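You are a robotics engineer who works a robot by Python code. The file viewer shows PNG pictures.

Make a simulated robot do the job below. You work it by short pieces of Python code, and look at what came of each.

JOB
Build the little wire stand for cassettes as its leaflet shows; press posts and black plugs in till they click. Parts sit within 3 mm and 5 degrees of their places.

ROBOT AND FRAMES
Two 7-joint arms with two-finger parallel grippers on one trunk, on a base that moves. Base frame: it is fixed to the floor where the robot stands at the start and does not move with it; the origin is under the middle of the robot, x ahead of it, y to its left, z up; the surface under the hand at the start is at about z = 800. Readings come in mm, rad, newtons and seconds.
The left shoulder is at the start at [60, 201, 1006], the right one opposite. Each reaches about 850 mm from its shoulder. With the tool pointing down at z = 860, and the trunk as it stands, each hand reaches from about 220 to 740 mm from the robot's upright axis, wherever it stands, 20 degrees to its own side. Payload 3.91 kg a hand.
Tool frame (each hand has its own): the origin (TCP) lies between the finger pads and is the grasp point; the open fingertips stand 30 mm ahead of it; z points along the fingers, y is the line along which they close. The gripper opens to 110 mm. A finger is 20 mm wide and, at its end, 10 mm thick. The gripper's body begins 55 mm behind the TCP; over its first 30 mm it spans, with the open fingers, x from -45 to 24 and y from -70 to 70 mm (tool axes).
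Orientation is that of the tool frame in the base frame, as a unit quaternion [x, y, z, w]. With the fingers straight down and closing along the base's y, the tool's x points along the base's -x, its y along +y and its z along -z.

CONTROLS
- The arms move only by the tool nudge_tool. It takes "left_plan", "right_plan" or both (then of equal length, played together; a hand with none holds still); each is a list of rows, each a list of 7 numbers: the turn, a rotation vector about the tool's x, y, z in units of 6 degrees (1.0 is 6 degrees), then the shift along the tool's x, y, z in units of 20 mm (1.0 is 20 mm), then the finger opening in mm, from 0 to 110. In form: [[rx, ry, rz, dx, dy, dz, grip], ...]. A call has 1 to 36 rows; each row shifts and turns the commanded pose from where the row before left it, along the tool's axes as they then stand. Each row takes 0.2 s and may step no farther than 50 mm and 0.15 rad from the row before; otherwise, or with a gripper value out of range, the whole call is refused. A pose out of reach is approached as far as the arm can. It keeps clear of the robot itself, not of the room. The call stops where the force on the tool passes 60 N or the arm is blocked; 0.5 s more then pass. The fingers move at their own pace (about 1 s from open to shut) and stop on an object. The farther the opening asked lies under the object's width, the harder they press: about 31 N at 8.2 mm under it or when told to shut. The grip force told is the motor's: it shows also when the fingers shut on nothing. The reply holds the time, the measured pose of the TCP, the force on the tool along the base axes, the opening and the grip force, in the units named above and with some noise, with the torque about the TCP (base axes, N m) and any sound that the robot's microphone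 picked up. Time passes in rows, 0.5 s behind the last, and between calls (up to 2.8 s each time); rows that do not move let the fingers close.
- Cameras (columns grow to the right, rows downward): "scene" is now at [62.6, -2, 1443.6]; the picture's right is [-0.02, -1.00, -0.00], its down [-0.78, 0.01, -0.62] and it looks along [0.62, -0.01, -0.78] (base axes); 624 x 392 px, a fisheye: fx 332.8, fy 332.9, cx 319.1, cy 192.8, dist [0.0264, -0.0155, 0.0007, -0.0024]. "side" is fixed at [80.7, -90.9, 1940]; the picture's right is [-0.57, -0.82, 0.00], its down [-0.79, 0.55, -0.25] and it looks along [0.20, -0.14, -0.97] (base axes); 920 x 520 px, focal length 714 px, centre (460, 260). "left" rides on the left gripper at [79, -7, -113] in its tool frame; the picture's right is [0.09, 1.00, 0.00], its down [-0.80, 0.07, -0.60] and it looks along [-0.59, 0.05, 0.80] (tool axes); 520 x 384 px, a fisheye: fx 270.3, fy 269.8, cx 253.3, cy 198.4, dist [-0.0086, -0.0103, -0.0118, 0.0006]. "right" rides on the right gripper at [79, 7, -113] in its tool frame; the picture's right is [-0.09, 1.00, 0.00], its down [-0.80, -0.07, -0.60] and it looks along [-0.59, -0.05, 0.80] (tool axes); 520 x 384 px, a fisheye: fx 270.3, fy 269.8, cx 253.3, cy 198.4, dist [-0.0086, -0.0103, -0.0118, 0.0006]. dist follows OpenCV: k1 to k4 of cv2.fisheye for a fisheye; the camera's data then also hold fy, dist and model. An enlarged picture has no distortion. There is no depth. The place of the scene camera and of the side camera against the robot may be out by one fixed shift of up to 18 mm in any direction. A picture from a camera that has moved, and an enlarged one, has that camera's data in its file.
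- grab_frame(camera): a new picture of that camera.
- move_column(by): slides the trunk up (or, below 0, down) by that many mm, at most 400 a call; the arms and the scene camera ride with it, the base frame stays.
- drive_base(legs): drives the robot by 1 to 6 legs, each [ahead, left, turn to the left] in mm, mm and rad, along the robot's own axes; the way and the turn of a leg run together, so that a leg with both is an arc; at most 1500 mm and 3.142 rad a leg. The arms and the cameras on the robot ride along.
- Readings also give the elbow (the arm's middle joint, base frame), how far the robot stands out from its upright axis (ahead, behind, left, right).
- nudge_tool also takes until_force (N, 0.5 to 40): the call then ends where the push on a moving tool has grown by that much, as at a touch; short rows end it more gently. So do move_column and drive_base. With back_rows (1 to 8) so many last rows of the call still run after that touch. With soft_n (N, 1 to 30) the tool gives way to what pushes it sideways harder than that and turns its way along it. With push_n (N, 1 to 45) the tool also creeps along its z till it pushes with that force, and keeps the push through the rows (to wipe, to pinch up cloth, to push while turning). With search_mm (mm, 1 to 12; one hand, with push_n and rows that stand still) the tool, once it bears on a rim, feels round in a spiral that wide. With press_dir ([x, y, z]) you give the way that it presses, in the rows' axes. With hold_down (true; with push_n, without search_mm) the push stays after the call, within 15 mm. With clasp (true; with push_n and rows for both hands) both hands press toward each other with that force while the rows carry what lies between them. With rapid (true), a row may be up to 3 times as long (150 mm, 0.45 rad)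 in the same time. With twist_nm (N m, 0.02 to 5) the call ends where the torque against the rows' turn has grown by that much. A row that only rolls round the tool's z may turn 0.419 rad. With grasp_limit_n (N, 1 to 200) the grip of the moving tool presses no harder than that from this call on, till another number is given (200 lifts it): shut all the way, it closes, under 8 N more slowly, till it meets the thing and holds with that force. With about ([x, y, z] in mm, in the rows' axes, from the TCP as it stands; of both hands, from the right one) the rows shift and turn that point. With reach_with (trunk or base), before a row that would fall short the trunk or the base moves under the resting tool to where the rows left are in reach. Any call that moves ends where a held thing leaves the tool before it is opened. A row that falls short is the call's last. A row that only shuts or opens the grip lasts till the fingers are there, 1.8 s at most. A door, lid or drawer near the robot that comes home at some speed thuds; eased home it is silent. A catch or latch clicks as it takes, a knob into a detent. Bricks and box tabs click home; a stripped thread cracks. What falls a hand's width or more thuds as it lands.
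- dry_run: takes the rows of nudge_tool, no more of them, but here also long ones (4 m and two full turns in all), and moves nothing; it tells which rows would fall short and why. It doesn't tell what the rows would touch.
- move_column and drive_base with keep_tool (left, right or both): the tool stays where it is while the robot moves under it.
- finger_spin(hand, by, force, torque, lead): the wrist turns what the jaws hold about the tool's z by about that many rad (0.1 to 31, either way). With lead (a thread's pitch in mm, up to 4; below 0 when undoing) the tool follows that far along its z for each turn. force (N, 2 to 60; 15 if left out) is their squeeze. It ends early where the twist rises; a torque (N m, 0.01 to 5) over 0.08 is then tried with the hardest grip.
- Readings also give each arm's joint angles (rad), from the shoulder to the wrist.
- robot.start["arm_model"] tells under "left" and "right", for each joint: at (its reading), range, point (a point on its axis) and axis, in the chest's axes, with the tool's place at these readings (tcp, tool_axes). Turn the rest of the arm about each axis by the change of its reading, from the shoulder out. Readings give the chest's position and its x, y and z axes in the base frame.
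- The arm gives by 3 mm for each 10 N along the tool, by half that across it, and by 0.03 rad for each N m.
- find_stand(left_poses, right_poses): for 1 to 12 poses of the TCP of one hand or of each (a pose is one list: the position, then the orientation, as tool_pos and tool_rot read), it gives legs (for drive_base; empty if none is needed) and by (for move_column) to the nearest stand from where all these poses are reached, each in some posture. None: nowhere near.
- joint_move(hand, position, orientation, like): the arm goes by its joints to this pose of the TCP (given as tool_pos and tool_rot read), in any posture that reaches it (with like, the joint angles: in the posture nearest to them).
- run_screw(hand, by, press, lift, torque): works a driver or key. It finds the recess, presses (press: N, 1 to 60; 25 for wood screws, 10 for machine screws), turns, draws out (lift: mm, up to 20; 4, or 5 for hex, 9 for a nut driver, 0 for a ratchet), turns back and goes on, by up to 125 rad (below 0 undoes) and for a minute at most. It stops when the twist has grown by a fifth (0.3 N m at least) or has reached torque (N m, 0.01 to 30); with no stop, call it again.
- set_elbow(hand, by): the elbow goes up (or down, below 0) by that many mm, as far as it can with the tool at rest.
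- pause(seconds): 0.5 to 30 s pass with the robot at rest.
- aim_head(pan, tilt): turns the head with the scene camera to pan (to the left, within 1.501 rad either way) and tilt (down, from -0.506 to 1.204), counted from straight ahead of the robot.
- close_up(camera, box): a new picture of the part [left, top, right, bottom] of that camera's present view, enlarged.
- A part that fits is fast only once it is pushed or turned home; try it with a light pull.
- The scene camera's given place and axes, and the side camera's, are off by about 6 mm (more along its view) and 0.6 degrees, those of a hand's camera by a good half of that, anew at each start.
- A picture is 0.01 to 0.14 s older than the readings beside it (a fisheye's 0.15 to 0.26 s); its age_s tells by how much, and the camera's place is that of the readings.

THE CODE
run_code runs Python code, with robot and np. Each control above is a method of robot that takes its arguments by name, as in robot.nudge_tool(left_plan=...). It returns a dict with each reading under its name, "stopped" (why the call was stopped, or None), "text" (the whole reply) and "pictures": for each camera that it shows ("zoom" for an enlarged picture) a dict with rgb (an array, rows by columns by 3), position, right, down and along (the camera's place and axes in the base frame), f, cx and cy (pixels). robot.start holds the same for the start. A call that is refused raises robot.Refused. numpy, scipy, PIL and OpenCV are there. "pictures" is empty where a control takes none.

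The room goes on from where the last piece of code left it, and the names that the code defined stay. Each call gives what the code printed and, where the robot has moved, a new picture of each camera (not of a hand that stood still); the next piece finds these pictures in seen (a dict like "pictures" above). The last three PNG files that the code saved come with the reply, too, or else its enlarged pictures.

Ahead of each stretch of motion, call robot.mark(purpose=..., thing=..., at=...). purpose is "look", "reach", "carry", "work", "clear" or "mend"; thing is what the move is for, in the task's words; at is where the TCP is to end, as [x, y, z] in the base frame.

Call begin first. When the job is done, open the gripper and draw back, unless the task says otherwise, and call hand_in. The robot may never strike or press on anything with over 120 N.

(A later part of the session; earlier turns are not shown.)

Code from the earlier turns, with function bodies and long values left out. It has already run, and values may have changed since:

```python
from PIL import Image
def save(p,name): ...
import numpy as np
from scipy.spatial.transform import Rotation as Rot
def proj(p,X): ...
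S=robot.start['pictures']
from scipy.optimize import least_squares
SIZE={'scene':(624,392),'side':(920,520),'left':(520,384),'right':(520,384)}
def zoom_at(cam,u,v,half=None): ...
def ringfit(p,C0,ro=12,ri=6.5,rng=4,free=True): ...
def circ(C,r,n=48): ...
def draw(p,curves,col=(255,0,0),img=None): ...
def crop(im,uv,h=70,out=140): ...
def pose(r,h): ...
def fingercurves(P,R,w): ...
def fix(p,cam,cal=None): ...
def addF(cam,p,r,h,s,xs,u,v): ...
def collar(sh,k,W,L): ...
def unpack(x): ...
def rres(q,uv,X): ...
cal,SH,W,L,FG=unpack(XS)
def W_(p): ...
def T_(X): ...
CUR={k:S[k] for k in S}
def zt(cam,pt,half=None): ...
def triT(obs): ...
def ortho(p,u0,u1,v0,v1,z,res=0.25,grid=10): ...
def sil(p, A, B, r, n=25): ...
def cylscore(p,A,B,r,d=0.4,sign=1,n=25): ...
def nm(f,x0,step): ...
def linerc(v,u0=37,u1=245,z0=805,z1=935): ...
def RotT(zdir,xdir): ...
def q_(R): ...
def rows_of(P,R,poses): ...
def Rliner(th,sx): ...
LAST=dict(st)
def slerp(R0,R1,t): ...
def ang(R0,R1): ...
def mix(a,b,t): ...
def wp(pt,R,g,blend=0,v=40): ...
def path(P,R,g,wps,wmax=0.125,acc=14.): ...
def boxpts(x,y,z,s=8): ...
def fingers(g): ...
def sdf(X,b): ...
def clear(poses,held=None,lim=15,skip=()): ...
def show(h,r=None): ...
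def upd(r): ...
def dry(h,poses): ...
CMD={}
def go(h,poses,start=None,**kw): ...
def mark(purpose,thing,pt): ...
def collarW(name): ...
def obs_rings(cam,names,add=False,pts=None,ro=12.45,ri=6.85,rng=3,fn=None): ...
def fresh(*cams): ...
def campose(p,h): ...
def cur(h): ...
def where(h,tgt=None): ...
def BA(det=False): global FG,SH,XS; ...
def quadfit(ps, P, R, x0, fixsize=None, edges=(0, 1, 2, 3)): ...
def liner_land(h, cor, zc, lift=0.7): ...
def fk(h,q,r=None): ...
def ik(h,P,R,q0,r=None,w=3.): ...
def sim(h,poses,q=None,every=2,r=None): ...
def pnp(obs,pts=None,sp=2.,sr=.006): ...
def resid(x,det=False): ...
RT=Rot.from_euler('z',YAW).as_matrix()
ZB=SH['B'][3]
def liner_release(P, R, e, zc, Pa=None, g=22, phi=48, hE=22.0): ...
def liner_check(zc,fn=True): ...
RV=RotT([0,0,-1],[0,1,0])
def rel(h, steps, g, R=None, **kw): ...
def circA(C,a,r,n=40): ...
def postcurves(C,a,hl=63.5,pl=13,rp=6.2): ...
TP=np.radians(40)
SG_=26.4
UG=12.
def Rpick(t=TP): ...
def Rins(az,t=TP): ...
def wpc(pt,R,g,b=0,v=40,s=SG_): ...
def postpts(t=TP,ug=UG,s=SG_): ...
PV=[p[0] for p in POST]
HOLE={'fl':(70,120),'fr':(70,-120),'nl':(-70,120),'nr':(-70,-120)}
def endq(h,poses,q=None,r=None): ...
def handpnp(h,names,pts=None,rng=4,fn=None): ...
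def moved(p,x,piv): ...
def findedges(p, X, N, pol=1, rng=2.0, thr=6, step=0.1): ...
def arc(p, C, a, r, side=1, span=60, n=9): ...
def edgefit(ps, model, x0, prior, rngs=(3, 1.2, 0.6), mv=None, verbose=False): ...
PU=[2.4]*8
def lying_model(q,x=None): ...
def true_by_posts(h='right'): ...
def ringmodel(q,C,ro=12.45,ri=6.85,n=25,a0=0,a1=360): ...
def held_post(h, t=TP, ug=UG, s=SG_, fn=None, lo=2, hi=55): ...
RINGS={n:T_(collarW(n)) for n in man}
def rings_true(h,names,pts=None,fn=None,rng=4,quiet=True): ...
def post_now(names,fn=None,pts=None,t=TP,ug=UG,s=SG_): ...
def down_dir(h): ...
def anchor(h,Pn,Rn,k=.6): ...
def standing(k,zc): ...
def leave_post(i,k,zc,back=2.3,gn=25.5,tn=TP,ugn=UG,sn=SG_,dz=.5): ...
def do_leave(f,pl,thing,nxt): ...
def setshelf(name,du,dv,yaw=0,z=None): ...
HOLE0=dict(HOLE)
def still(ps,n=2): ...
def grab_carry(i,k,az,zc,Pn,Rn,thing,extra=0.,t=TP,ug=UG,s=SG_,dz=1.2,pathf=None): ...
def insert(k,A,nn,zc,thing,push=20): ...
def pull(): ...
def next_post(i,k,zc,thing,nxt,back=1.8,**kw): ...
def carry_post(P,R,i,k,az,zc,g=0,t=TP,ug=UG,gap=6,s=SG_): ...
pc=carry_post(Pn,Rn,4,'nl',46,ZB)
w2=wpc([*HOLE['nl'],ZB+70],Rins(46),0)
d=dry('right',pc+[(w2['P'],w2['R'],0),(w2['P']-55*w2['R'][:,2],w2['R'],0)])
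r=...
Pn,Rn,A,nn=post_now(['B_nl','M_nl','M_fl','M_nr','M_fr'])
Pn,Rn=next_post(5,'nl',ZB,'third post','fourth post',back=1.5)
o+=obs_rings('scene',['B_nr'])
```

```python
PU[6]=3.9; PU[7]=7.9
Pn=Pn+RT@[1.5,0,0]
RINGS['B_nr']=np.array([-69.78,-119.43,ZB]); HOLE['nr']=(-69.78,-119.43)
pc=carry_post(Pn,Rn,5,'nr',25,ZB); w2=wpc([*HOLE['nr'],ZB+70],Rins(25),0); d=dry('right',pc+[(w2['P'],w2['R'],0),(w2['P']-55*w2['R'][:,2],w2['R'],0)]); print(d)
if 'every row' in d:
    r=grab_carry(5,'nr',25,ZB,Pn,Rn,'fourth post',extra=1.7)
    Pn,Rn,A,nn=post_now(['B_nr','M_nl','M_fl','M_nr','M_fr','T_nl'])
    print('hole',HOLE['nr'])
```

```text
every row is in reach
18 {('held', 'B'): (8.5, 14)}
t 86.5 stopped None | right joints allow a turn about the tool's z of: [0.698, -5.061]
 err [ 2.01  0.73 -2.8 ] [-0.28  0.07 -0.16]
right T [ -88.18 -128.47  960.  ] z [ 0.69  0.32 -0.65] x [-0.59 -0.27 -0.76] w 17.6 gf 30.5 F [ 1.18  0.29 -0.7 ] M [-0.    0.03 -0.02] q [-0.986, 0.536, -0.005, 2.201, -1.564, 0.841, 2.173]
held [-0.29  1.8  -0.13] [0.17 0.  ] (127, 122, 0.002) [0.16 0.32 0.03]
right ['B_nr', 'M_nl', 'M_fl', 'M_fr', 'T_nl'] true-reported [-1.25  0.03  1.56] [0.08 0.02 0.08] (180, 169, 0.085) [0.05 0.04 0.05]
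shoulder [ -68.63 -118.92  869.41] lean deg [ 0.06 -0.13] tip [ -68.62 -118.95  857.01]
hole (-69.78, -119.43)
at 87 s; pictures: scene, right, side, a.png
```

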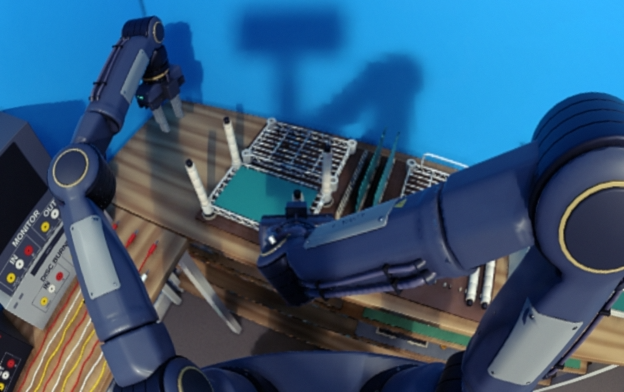

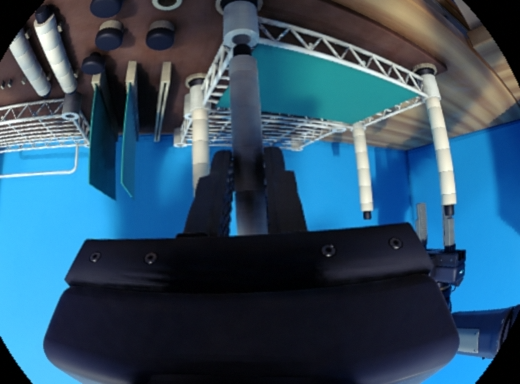

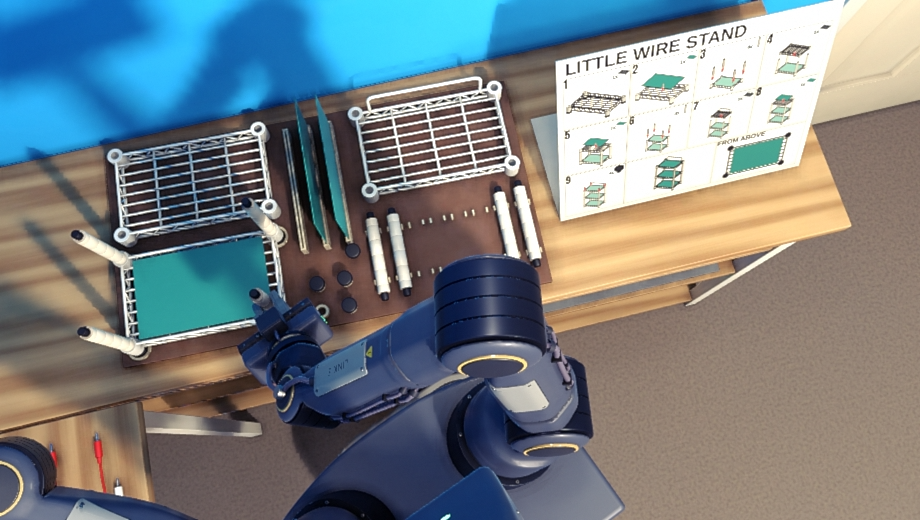

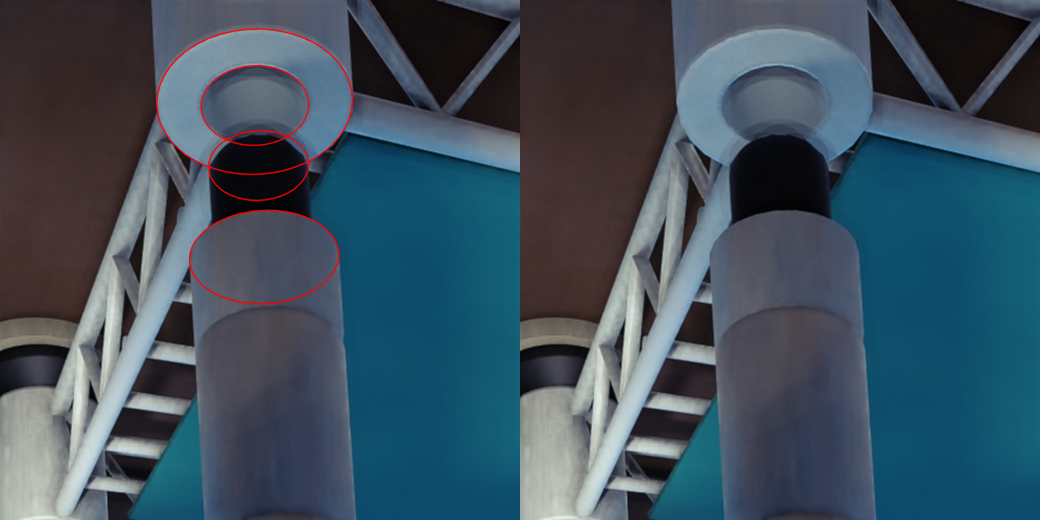

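```python
def shrink(d):
    n=np.linalg.norm(d); return d*(max(n*.6,n-1.1)/max(n,1e-6))
def insert(k,A,nn,zc,thing,push=20):
    tip=T_(A+12.4*nn); d=np.r_[shrink(np.array(HOLE[k])-tip[:2]),min(0,zc+2-tip[2])]; print('corr',d)
    mark('work',thing,T_(CMD['right'][0])+[d[0],d[1],zc-12.4-tip[2]])
    r=rel('right',[[d[0]*.7,d[1]*.7,d[2]*.4],[d[0]*.3,d[1]*.3,d[2]*.6]],0)
    if r['stopped']: return r
    r=rel('right',[[0,0,0]]*3,0,push_n=push,press_dir=down_dir('right'),search_mm=4)
    CMD['right']=pose(LAST,'right'); return r
r=insert('nr',A,nn,ZB,'fourth post')
if 'snap' in r['text']:
    r=pull()
Pn,Rn,A,nn=post_now(['B_nr','M_nl','M_fl','M_nr','M_fr','T_nl'])
```

```text
corr [-0.7  -0.29 -5.08]
t 87.2 stopped None | right joints allow a turn about the tool's z of: [0.698, -5.236]
right T [ -87.38 -127.8   955.  ] z [ 0.69  0.32 -0.65] x [-0.59 -0.27 -0.76] w 17.6 gf 30.8 F [0.14 0.17 0.2 ] M [ 0.01  0.03 -0.02] q [-0.986, 0.55, -0.009, 2.206, -1.583, 0.84, 2.199]
t 89.8 stopped stopped in row 3 (right hand): it sank and bears again, or is held from two sides; the commanded pose is now the measured one | right joints allow a turn about the tool's z of: [0.698, -5.236] / the right tool went since the first touch: [-0.5, 0.2, -1.1] / heard: snap / stopped in row 3 (right hand): it sank and bears again, or is held from two sides; the commanded pose is now the measured one
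right T [ -88.35 -128.33  940.  ] z [ 0.7   0.32 -0.64] x [-0.58 -0.27 -0.77] w 17.4 gf 31.1 F [-0.26  0.1  -1.5 ] M [ 0.02 -0.07  0.  ] q [-0.99, 0.597, -0.016, 2.225, -1.656, 0.846, 2.299]
t 90.7 stopped None | right joints allow a turn about the tool's z of: [0.698, -5.236]
right T [ -88.81 -129.29  939.4 ] z [ 0.7   0.32 -0.64] x [-0.58 -0.27 -0.77] w 17.4 gf 31.2 F [ 0.21  1.29 -2.9 ] M [ 0.01 -0.01  0.  ] q [-0.988, 0.595, -0.014, 2.224, -1.651, 0.845, 2.292]
mean [ 0.45  0.13 -3.1 ]
held [-0.93  1.15 -0.02] [-0.1   0.04] (124, 116, 0.009) [0.19 0.37 0.03]
right ['M_nl', 'M_fl', 'M_fr', 'T_nl'] true-reported [-1.43  1.32  0.39] [ 0.01  0.   -0.01] (135, 129, 0.065) [0.07 0.31 0.08]
shoulder [ -69.33 -118.56  851.03] lean deg [0.35 0.1 ] tip [ -69.25 -118.54  838.63]
at 91 s; pictures: scene, right, side, a.png
```

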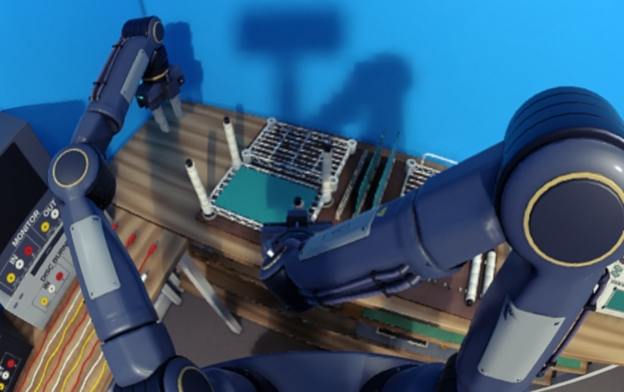

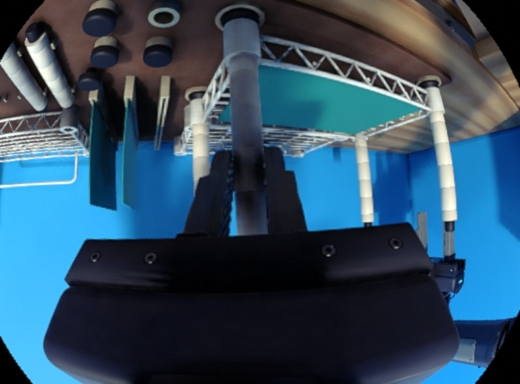

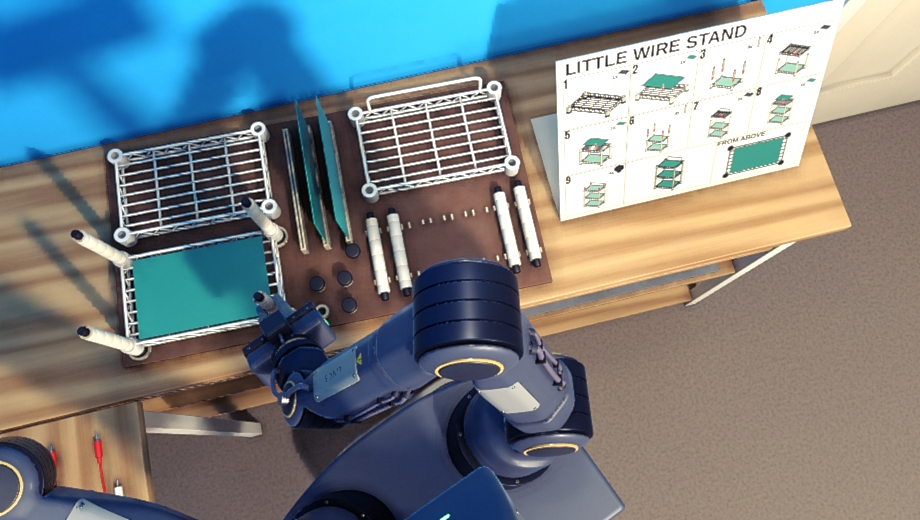

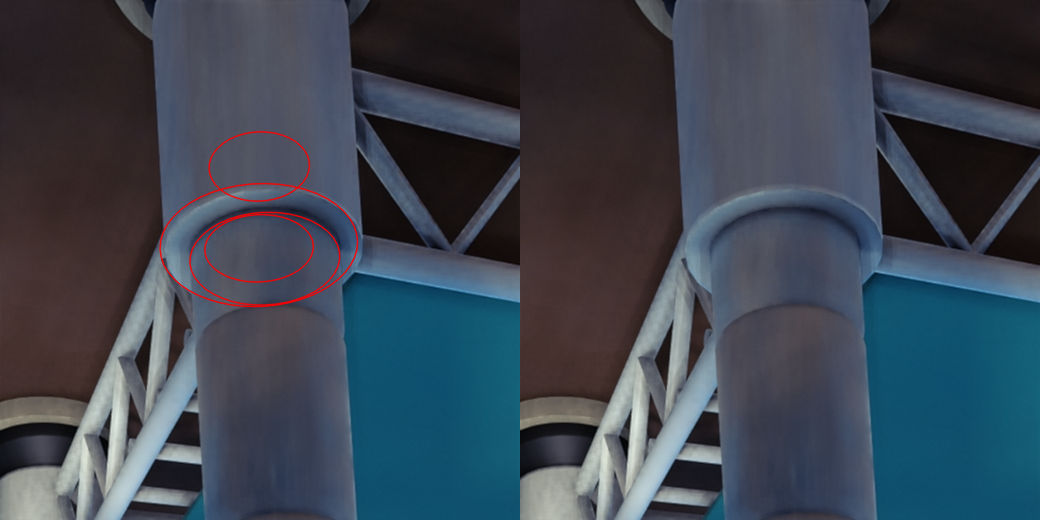

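```python
standing('nr',ZB)
P,R=CMD['right']; P1=P-[0,0,1.3]
f=[(P1,R,0),(P1,R,27.5)]
pl=path(P1,R,27.5,[dict(P=P1-R[:,2]*50,R=R,g=27.5,b=22,v=25),wp([-80,-290,950],Rins(68),27.5)])
print(clear(pl[1:],lim=15),dry('right',f+pl))
mark('clear','fourth post',T_(pl[-1][0]))
r=go('right',f+pl,start=CMD['right'])
mark('reach','middle shelf',T_(CMD['left'][0])+[0,0,130])
r=robot.move_column(by=130); upd(r); show('left'); show('right'); print(r['chest position'],r['trunk travel left (down, up)'])
for h in ('left','right'): CMD[h]=(CMD[h][0]+[0,0,130],CMD[h][1])
```

```text
{('fing', 'post_nr_849'): (8.5, 0)} every row is in reach
t 96.4 stopped None | right joints allow a turn about the tool's z of: [2.269, -3.665]
 err [ 0.35  1.08 -4.04] [-0.11 -0.01 -0.12]
right T [ -81.01 -289.02  950.1 ] z [ 0.29  0.71 -0.64] x [-0.25 -0.59 -0.77] w 27.5 gf 0.1 F [-0.22  0.01 -0.2 ] M [0.04 0.02 0.  ] q [1.361, 0.997, 1.906, 2.613, -1.616, 0.827, 0.695]
t 98.6 stopped None | 
left T [  28.68  251.51 1128.9 ] z [ 0. -0. -1.] x [ 0.  1. -0.] w 43.1 gf 0.0 F [0.07 0.35 0.1 ] M [-0.01  0.02  0.02] q [0.361, 1.065, 1.159, 0.555, -1.323, 1.834, -1.913]
right T [ -80.59 -288.73 1078.9 ] z [ 0.29  0.71 -0.64] x [-0.25 -0.59 -0.77] w 27.5 gf 0.2 F [ 0.07 -0.41  1.3 ] M [-0.01  0.03 -0.01] q [1.363, 0.997, 1.908, 2.609, -1.611, 0.827, 0.689]
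[3.5, 1.2, 1133.8] [-579.0, 11.0]
at 99 s; pictures: scene, right, left, side
```

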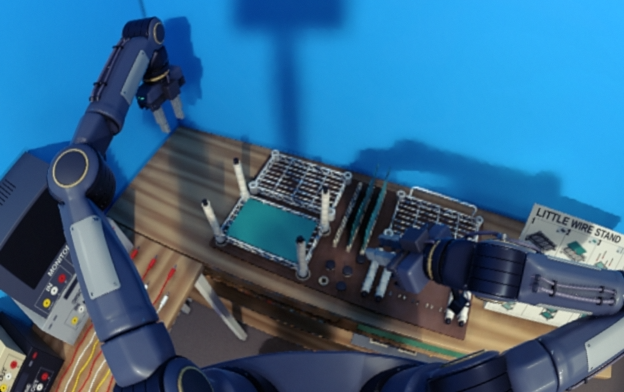

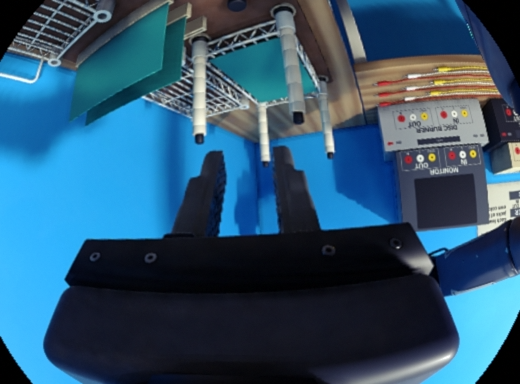

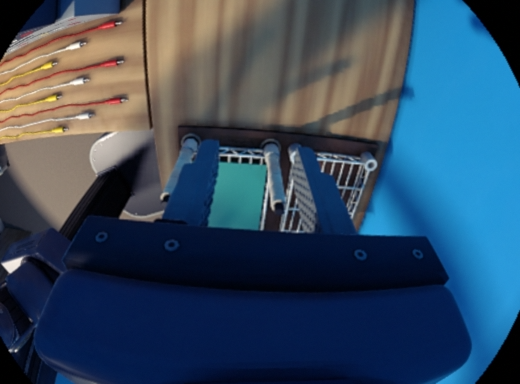

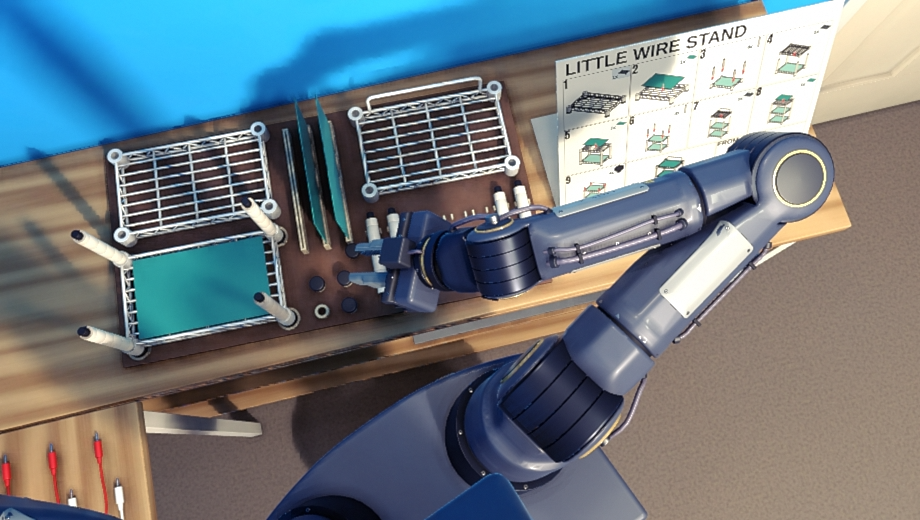

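```python
r=robot.pause(seconds=0.5); upd(r); print(T_(LAST['right_elbow']))
fresh()
d=np.abs(np.asarray(CUR['side']['rgb']).astype(int)-np.asarray(S['side']['rgb']).astype(int)).sum(2)
print('leaflet title change',d[20:60,620:740].mean())
def cam_true(cam,names,pts=None,rng=4,pri=np.array([1.5,1.5,1.5,.003,.003,.003])):
    # correction of a camera's pose from known rings: gives f(p)->corrected picture
    pts=pts or RINGS; base=fix(CUR[cam],cam); piv=np.array(base['position']); ob=[]
    for n in names:
        uv=proj(base,W_(pts[n]))[0]
        if not(12<uv[0]<SIZE[cam][0]-12 and 12<uv[1]<SIZE[cam][1]-12): continue
        q=fix(zoom_at(cam,*uv),cam); q['_n']=n
        C,_,_,sc=ringfit(q,W_(pts[n]),12.45,6.85,rng,free=False)
        if sc>9: ob.append((q,proj(q,C)[0]))
    s=least_squares(lambda x:np.r_[np.concatenate([rres(moved(q,x,piv),uv,W_(pts[q['_n']]))/.1 for q,uv in ob]),x/pri],np.zeros(6),x_scale=pri,loss='soft_l1'); x=s.x
    print(cam,[q['_n'] for q,_ in ob],x[:3]@RT,np.degrees(x[3:])@RT,'res',round(np.abs(s.fun[:-6]).max()*.1,2))
    return lambda p:moved(p,x,piv)
MT=['M_nl','M_nr','M_fl','M_fr','T_nl','T_nr','T_fl','T_fr']
csc=cam_true('scene',MT); crt=cam_true('right',MT); clf=cam_true('left',MT)
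def fit_stand(k,zc,cams,x0=None):
    hu,hv=HOLE[k]
    def geo(x): return W_([x[0],x[1],zc]),W_([x[2],x[3],zc+125.8])
    def model(q,x):
        A,B=geo(x); a=(B-A)/np.linalg.norm(B-A)
        return [(X,N,0) for X,N in sil(q,A+a*6,B-a*2,9.5,40)]+[(X,N,0) for X,N in sil(q,B+a*7,B+a*10.5,6.3,6)]
    ps=[c(zt(n,[hu,hv,zc+65],hf)) for n,c,hf in cams]
    x,st_,sd=edgefit(ps,model,np.array([hu,hv,hu,hv]),np.ones(4)*3,rngs=(3,1.2,.5))
    print(k,'foot',x[:2],'top',x[2:],st_,sd)
    A,B=geo(x); a=(B-A)/125.8
    return x,[crop(draw(p,postcurves((A+B)/2,a,62.9,12.4,6.3)),proj(p,B)[0],90,260) for p in ps]
ident=lambda p:p
TOPS={};ims=[]
for k in HOLE:
    TOPS[k],im=fit_stand(k,ZB,[('side',ident,45),('scene',csc,40),('right',crt,60)]); ims.append(np.vstack(im))
Image.fromarray(np.hstack(ims)).save('a.png')
```

```text
t 99.1 stopped None | 
[-109.37 -746.86 1211.2 ]
leaflet title change 39.7775
scene ['M_nl', 'M_nr', 'M_fl', 'M_fr', 'T_nl', 'T_fl', 'T_fr'] [-0.53  0.21 -0.28] [-0.   -0.04 -0.02] res 0.1
right ['M_nl', 'T_nl', 'T_fl'] [-1.7   0.4   0.77] [ 0.13 -0.08  0.1 ] res 0.01
left ['M_fl'] [-0.07  0.09 -0.09] [0.01 0.01 0.  ] res 0.0
fl foot [ 70.95 120.41] top [ 70.74 120.16] (272, 260, 0.103) [0.07 0.09 0.06 0.08]
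fr foot [  70.45 -119.59] top [  70.23 -119.78] (239, 221, 0.099) [0.08 0.06 0.05 0.05]
nl foot [-68.7  121.35] top [-69.18 120.54] (248, 233, 0.107) [0.06 0.1  0.04 0.07]
nr foot [ -69.37 -119.16] top [ -69.63 -119.43] (259, 243, 0.097) [0.05 0.06 0.03 0.04]
at 99 s; pictures: scene, side, a.png
```

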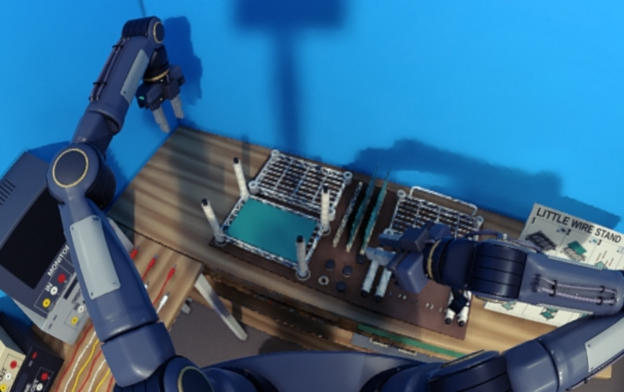

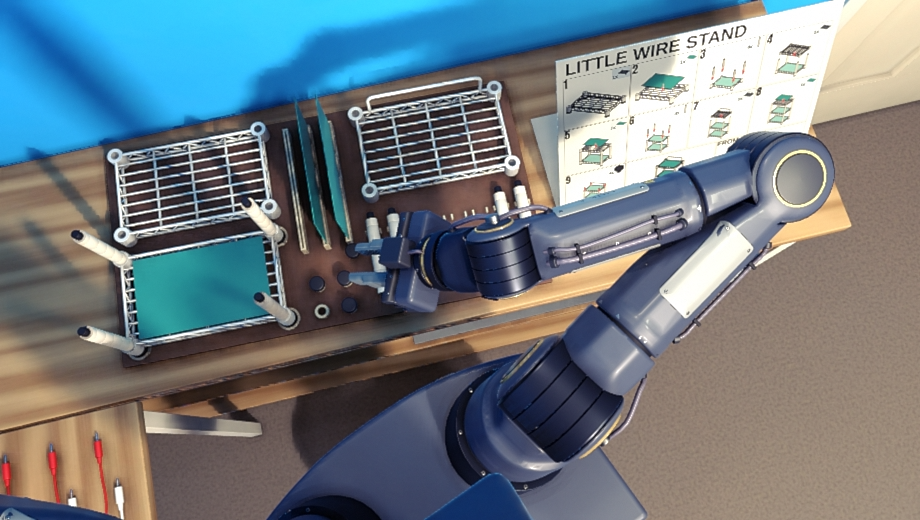

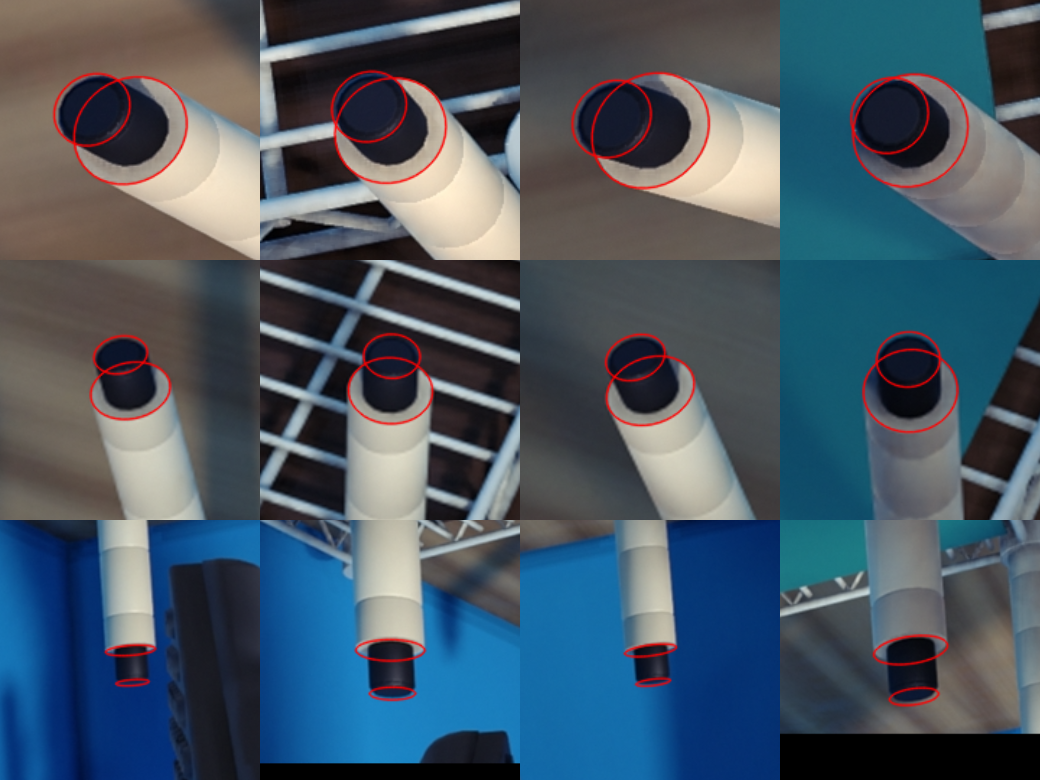

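```python
MC=T_([SH['M'][0],SH['M'][1],SH['M'][3]]); print(MC)
GU,GV=-18.,-14.5
P,R=CMD['left']
pa=path(P,R,44,[wp([MC[0]+GU,MC[1]+GV+15,975],RV,44,60),wp([MC[0]+GU,MC[1]+GV,868],RV,44,0,25)])
def shelfpts(rail=False):
    # in table axes, from the centre of the collar tops
    c=np.vstack([circ([a,b,z],12.5,12) for a,b in HOLE0.values() for z in (0,-15,-30)])
    rim=boxpts((-72,72),(-122,122),(-26,0),8)
    return np.vstack([c,rim]+([boxpts((67,73),(-100,100),(0,47),10)] if rail else []))
ZG=MC[2]-7-11+30
held=(shelfpts()+[-GU,-GV,MC[2]-ZG])@RT.T@RV
ZM=ZB+125.8+30
pb=path(W_([MC[0]+GU,MC[1]+GV,ZG]),RV,0,[wp([MC[0]+GU,MC[1]+GV,ZG+60],RV,0,20,25),wp([MC[0]+GU-5,MC[1]+GV,ZG+205],RV,0,30),wp([GU+.5,GV+.4,ZG+205],RV,0,12),wp([GU+.5,GV+.4,ZM+12.4+8+ZG-MC[2]],RV,0,0,15)])
print(ZG,ZM,len(pa),clear(pa),len(pb),clear(pb,held,skip=('M',)))
print(dry('left',pa+pb)); sim('left',pa+pb,every=5)
```

```text
[185.04   0.1  837.84]
849.8407899468751 1005.7311414603367 15 {('fing', 'M'): (0.6, 14)} 14 {('held', 'bench'): (8.7, 0), ('held', 'post_fl_849'): (7.7, 13), ('held', 'post_fr_849'): (7.8, 13), ('held', 'post_nl_849'): (7.8, 13), ('held', 'post_nr_849'): (7.8, 13)}
every row is in reach
0 [ 0.35  1.07  1.16  0.57 -1.32  1.83 -1.88] 0.0 elbow [-253.  150. 1250.]
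5 [ 0.22  1.24  1.13  0.75 -1.34  1.68 -1.55] 0.0 elbow [-203.  119. 1213.]
10 [-0.    1.51  1.06  0.57 -1.41  1.53 -1.43] 0.0 elbow [-142.   40. 1153.]
15 [ 0.01  1.64  1.03  0.54 -1.44  1.42 -1.43] 0.0 elbow [-138.   30. 1112.]
20 [-0.06  1.41  1.09  0.56 -1.38  1.65 -1.42] 0.0 elbow [-144.   33. 1192.]
25 [ 0.35  1.09  1.23  1.45 -1.24  1.62 -1.01] 0.0 elbow [-251.  151. 1244.]
28 [ 0.44  1.07  1.25  1.6  -1.24  1.57 -0.95] 0.0 elbow [-272.  167. 1243.]
at 99 s; pictures: scene, side
```

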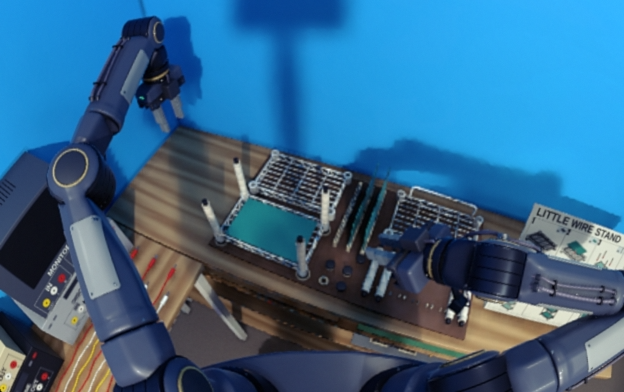

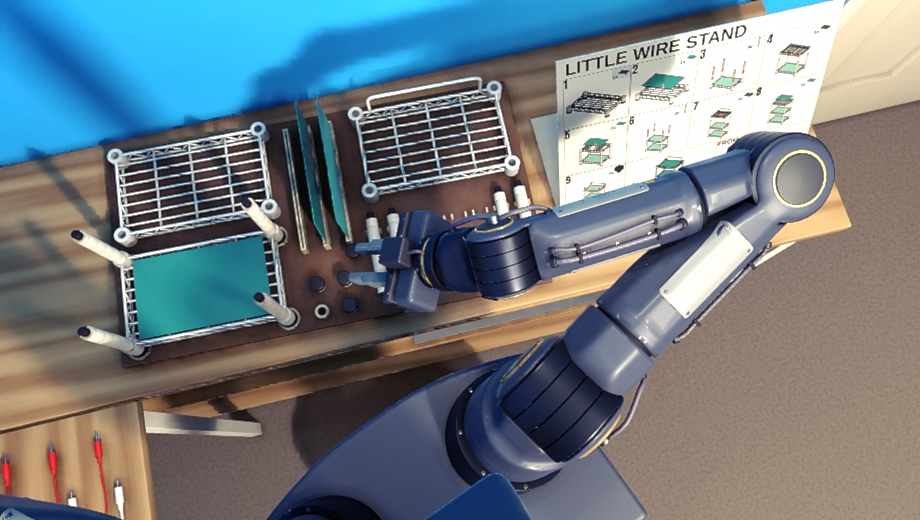

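```python
mark('reach','middle shelf',[MC[0]+GU,MC[1]+GV,ZG])
r=go('left',still(pa),start=CMD['left'])
def deck_model(C,Rs,vr=(-55,112)):
    # C: centre of collar tops (base), Rs: shelf axes (u,v,z)
    def model(q,x=None):
        m=[]; f=lambda p:C+Rs@np.array(p,float)
        for u in range(-54,55,18):
            m+=[(X,N,1) for X,N in sil(q,f([u,vr[0],-7]),f([u,vr[1],-7]),1.4,30)]
        for v in (0,60): m+=[(X,N,1) for X,N in sil(q,f([-62,v,-9.8]),f([62,v,-9.8]),1.9,30)]
        for u in (-70,70): m+=[(X,N,1) for X,N in sil(q,f([u,vr[0],-2.5]),f([u,100,-2.5]),2.1,30)]
        return m
    return model
def true_by_deck(h,C,Rs,pts):
    fresh(h); P,R=cur(h); ps=[zt(h,p,70) for p in pts]; model=deck_model(C,Rs)
    x,st_,sd=edgefit(ps,model,np.zeros(6),np.array([2,2,2,.004,.004,.004]),rngs=(2.2,1.,.5),mv=lambda p,x:moved(p,x,P))
    Pn=P+x[:3]; Rn=Rot.from_rotvec(x[3:]).as_matrix()@R
    print('true-reported',x[:3]@RT,np.degrees(x[3:])@RT,st_,sd[:3],'true-cmd',(Pn-CMD[h][0])@RT,np.degrees(Rot.from_matrix(Rn@CMD[h][1].T).as_rotvec()@RT))
    Image.fromarray(np.hstack([draw(moved(p,x,P),[m[0] for m in model(moved(p,x,P))]+fingercurves(Pn,Rn,LAST[h+'_width'])) for p in ps])).save('a.png')
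    return Pn,Rn
Pn,Rn=true_by_deck('left',W_(MC),RT,[[MC[0]-45,20,831],[MC[0]+25,20,831]])
```

```text
t 103.3 stopped None | left joints allow a turn about the tool's z of: [1.571, -4.363]
 err [-1.08  1.27  1.87] [ 0.16 -0.3  -0.1 ]
left T [167.66 -12.88 870.1 ] z [ 0. -0. -1.] x [ 0.  1. -0.] w 43.1 gf 0.2 F [ 0.18  0.08 -0.3 ] M [-0.02 -0.01 -0.03] q [0.024, 1.607, 1.018, 0.581, -1.426, 1.417, -1.417]
true-reported [ 0.96 -1.2  -0.39] [-0.17  0.14 -0.1 ] (387, 316, 0.109) [0.05 0.06 0.06] true-cmd [-0.12  0.07  1.48] [-0.01 -0.16 -0.2 ]
at 103 s; pictures: scene, left, side, a.png
```

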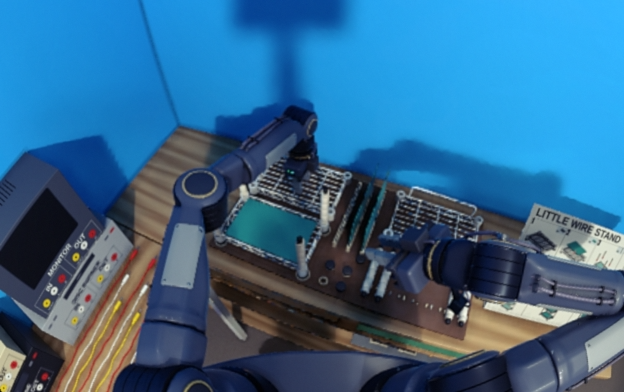

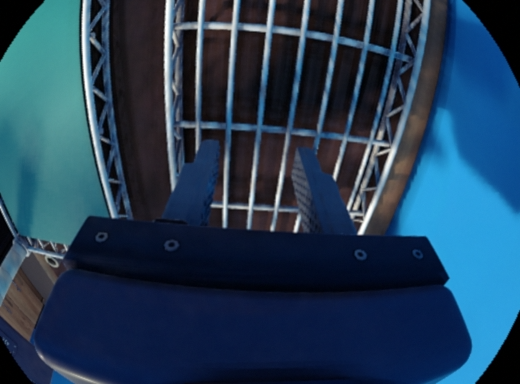

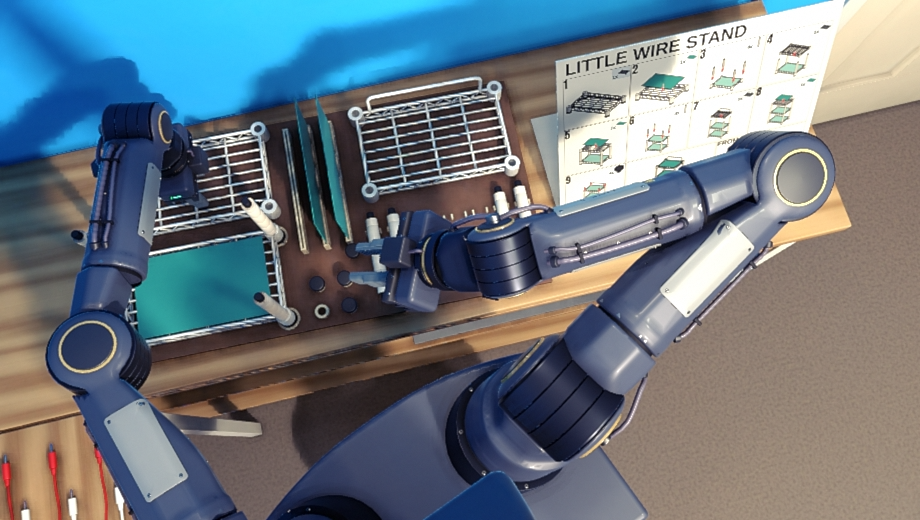

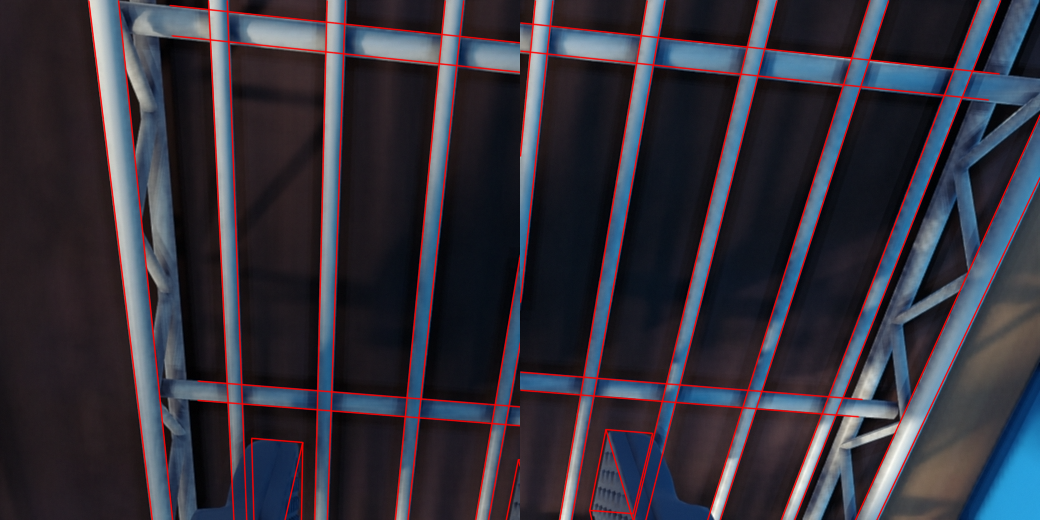

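```python
r=rel('left',[[0,0,-4.9]]*4+[[0,0,0]],44,until_force=3)
fresh('left'); where('left')
```

```text
t 104.5 stopped stopped in row 4 (left hand): the force on the tool changed by as much as was asked; the commanded pose now lies on the row's line, as far along as the tool got | left joints allow a turn about the tool's z of: [1.571, -4.363] / stopped in row 4 (left hand): the force on the tool changed by as much as was asked; the commanded pose now lies on the row's line, as far along as the tool got
left T [166.6  -12.68 863.1 ] z [ 0. -0. -1.] x [ 0.  1. -0.] w 43.1 gf 0.2 F [-0.18 -0.84 -0.3 ] M [0.01 0.01 0.01] q [0.023, 1.618, 1.009, 0.572, -1.421, 1.407, -1.421]
left at [166.05 -13.98 862.23] z [0.004, 0.002, -1.0] x [0.002, 1.0, 0.002] err [-0.99  0.42 -5.77] [ 0.11 -0.21 -0.13]
at 105 s; pictures: scene, left, side
```

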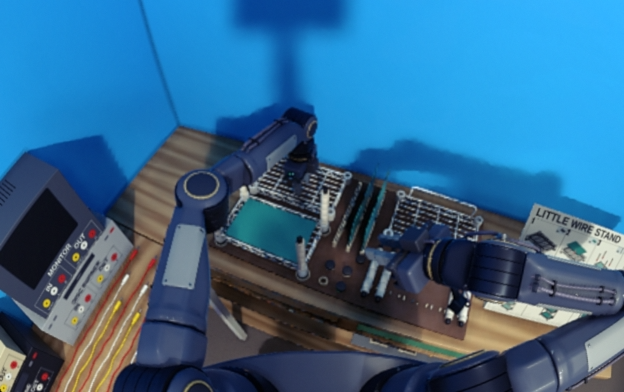

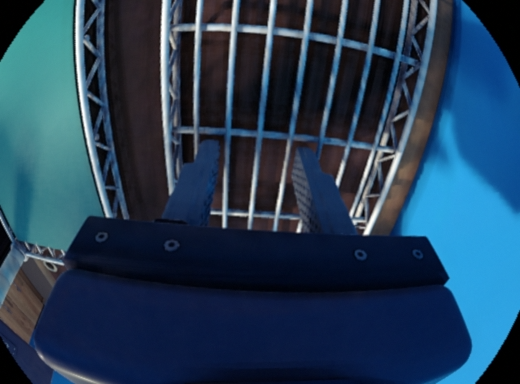

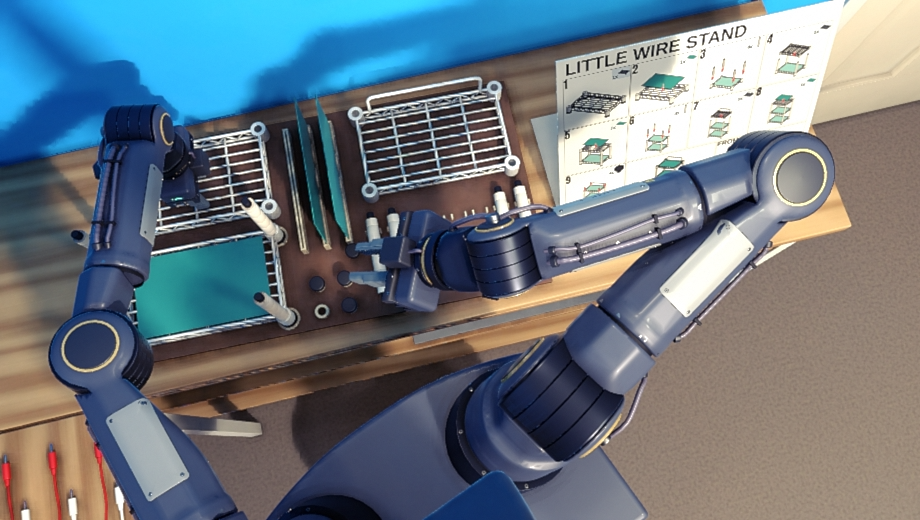

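```python
CMD['left']=(W_([MC[0]+GU,MC[1]+GV,862]),RV)
Pn,Rn=true_by_deck('left',W_(MC),RT,[[MC[0]-45,0,831],[MC[0]+15,0,831]])
print(T_(Pn)-MC)
cs=fingercurves(Pn,Rn,43.1)
q=zt('left',T_(Pn+Rn@[0,0,30]),40); save(q,'b.png')
q=zt('scene',T_(Pn+Rn@[0,0,30]),22); save(q,'c.png')
```

```text
true-reported [0.77 0.25 0.22] [ 0.08  0.14 -0.06] (319, 307, 0.105) [0.06 0.05 0.06] true-cmd [-0.22  0.67  0.46] [ 0.18 -0.07 -0.19]
[-18.22 -13.83  24.62]
at 105 s; pictures: a.png, b.png, c.png
```

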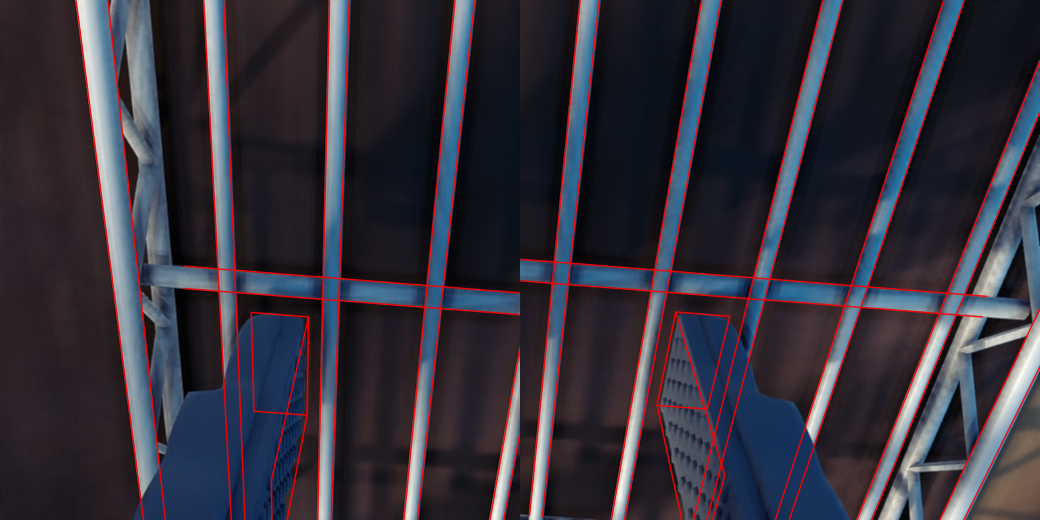

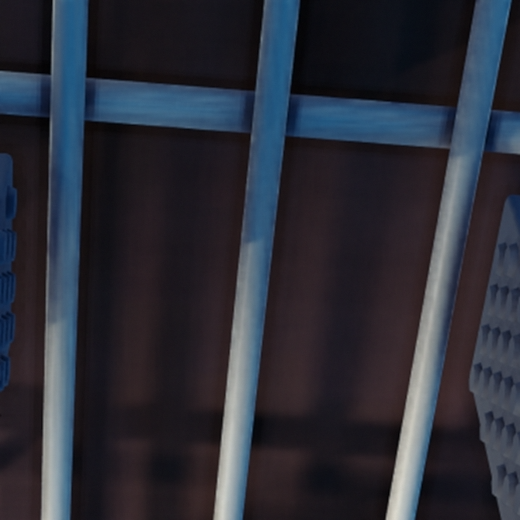

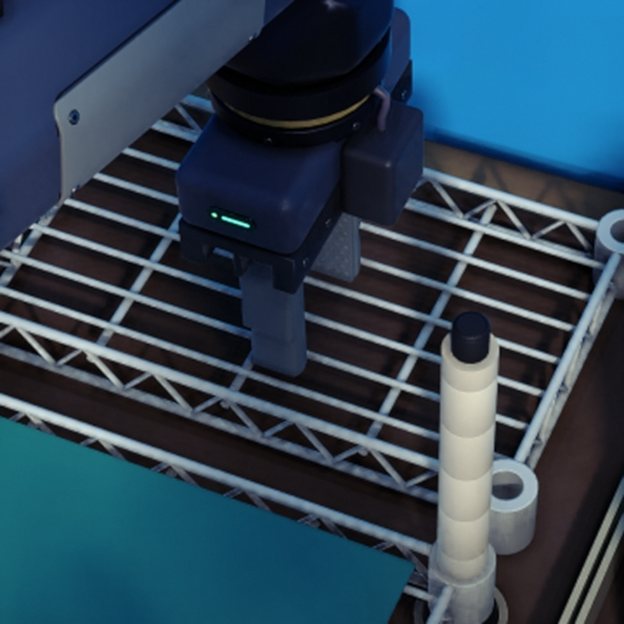

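```python
CMD['left']=(Pn,RV)
pa=path(Pn,RV,44,[wp([MC[0]+GU-4,-12,880],RV,30,10,20),wp([MC[0]-70.3,MC[1],880],RV,8,8,25),wp([MC[0]-70.3,MC[1],871],RV,8,0,10)])
print(clear(pa,lim=15))
mark('mend','middle shelf',[MC[0]-70.3,0,860])
r=go('left',still(pa),start=CMD['left'])
Pn,Rn=true_by_deck('left',W_(MC),RT,[[MC[0]-60,25,831],[MC[0]-10,25,831]])
```

```text
{('fing', 'M'): (3.6, 4), ('body', 'post_fl_849'): (5.2, 4)}
t 106.2 stopped None | left joints allow a turn about the tool's z of: [1.745, -4.189]
 err [-1.8  -1.78 -0.35] [ 0.38 -0.11 -0.17]
left T [112.58  -0.77 871.5 ] z [ 0.  0. -1.] x [0. 1. 0.] w 7.2 gf 0.0 F [ 0.84 -0.18  0.1 ] M [-0.02 -0.01 -0.01] q [0.209, 1.48, 0.972, 0.986, -1.421, 1.363, -1.239]
true-reported [0.51 0.54 0.6 ] [-0.16  0.1  -0.07] (460, 410, 0.11) [0.04 0.07 0.11] true-cmd [-1.29 -1.23  0.25] [ 0.22 -0.02 -0.25]
at 106 s; pictures: scene, left, side, a.png
```

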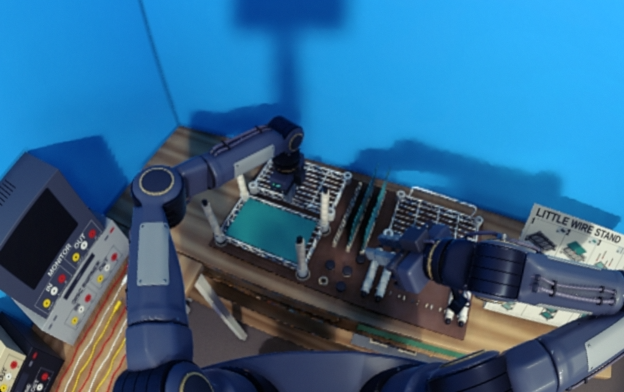

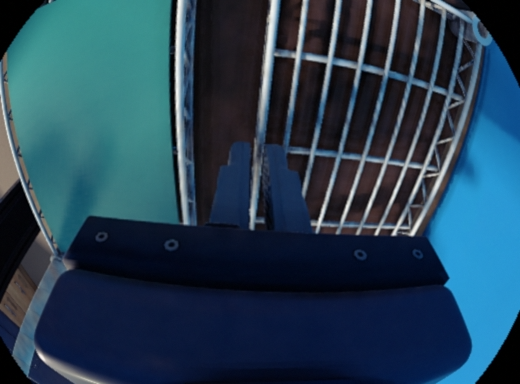

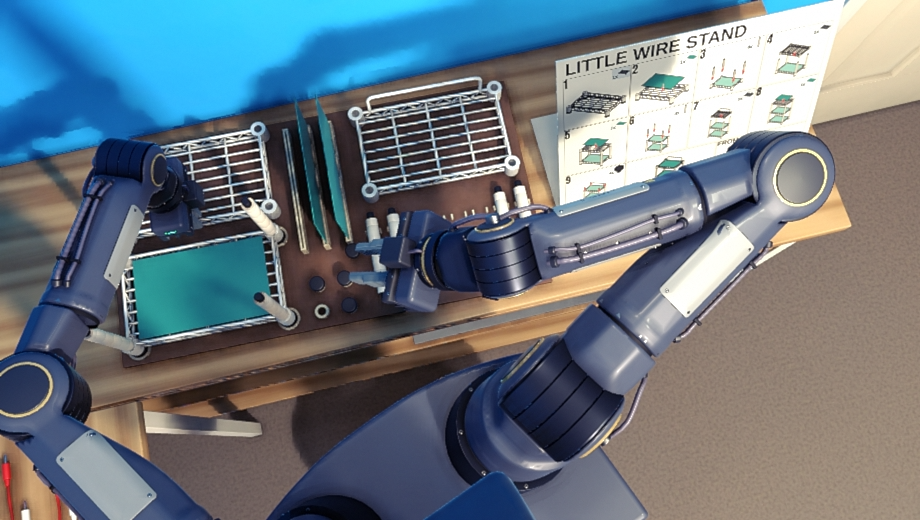

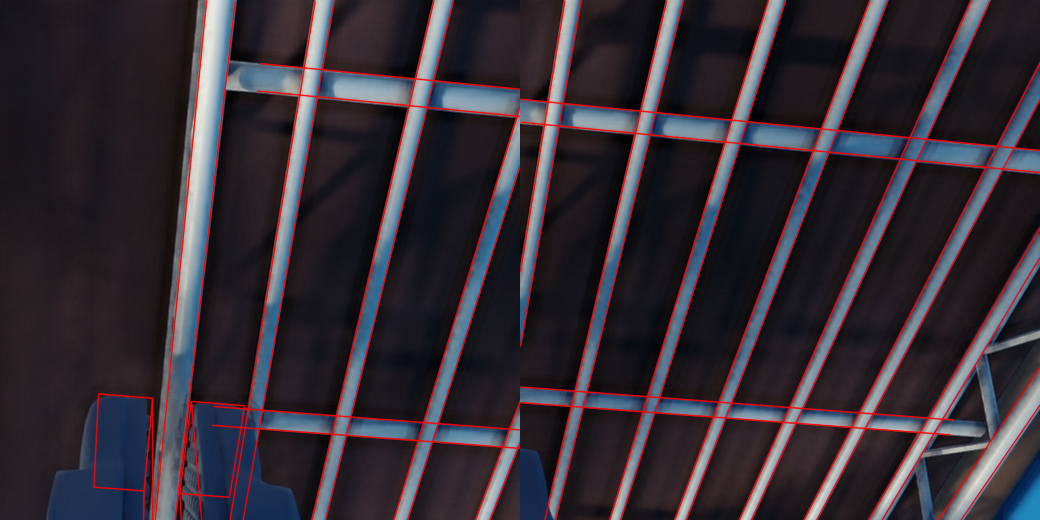

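```python
r=rel('left',[[1.0,.7,-.5],[0,0,-2.5]]+[[0,0,-3]]*7+[[0,0,0]],8,until_force=3)
r=robot.pause(seconds=.5); upd(r)
Pn,Rn=true_by_deck('left',W_(MC),RT,[[MC[0]-60,25,831],[MC[0]-10,25,831]])
print(T_(Pn)-MC)
```

```text
t 107.8 stopped stopped in row 6 (left hand): the force on the tool changed by as much as was asked; the commanded pose now lies on the row's line, as far along as the tool got | left joints allow a turn about the tool's z of: [1.745, -4.363] / stopped in row 6 (left hand): the force on the tool changed by as much as was asked; the commanded pose now lies on the row's line, as far along as the tool got
left T [115.8    1.37 862.6 ] z [ 0.  0. -1.] x [0. 1. 0.] w 7.2 gf 0.0 F [0.91 0.17 0.3 ] M [ 0.   -0.01  0.  ] q [0.209, 1.499, 0.981, 0.965, -1.436, 1.363, -1.25]
t 108.3 stopped None | 
true-reported [ 1.06 -0.35  1.86] [-0.16  0.27 -0.09] (428, 359, 0.11) [0.04 0.09 0.13] true-cmd [ 0.65  0.71 -7.79] [ 0.07  0.17 -0.31]
[-69.65   0.71  25.37]
at 108 s; pictures: scene, left, side, a.png
```

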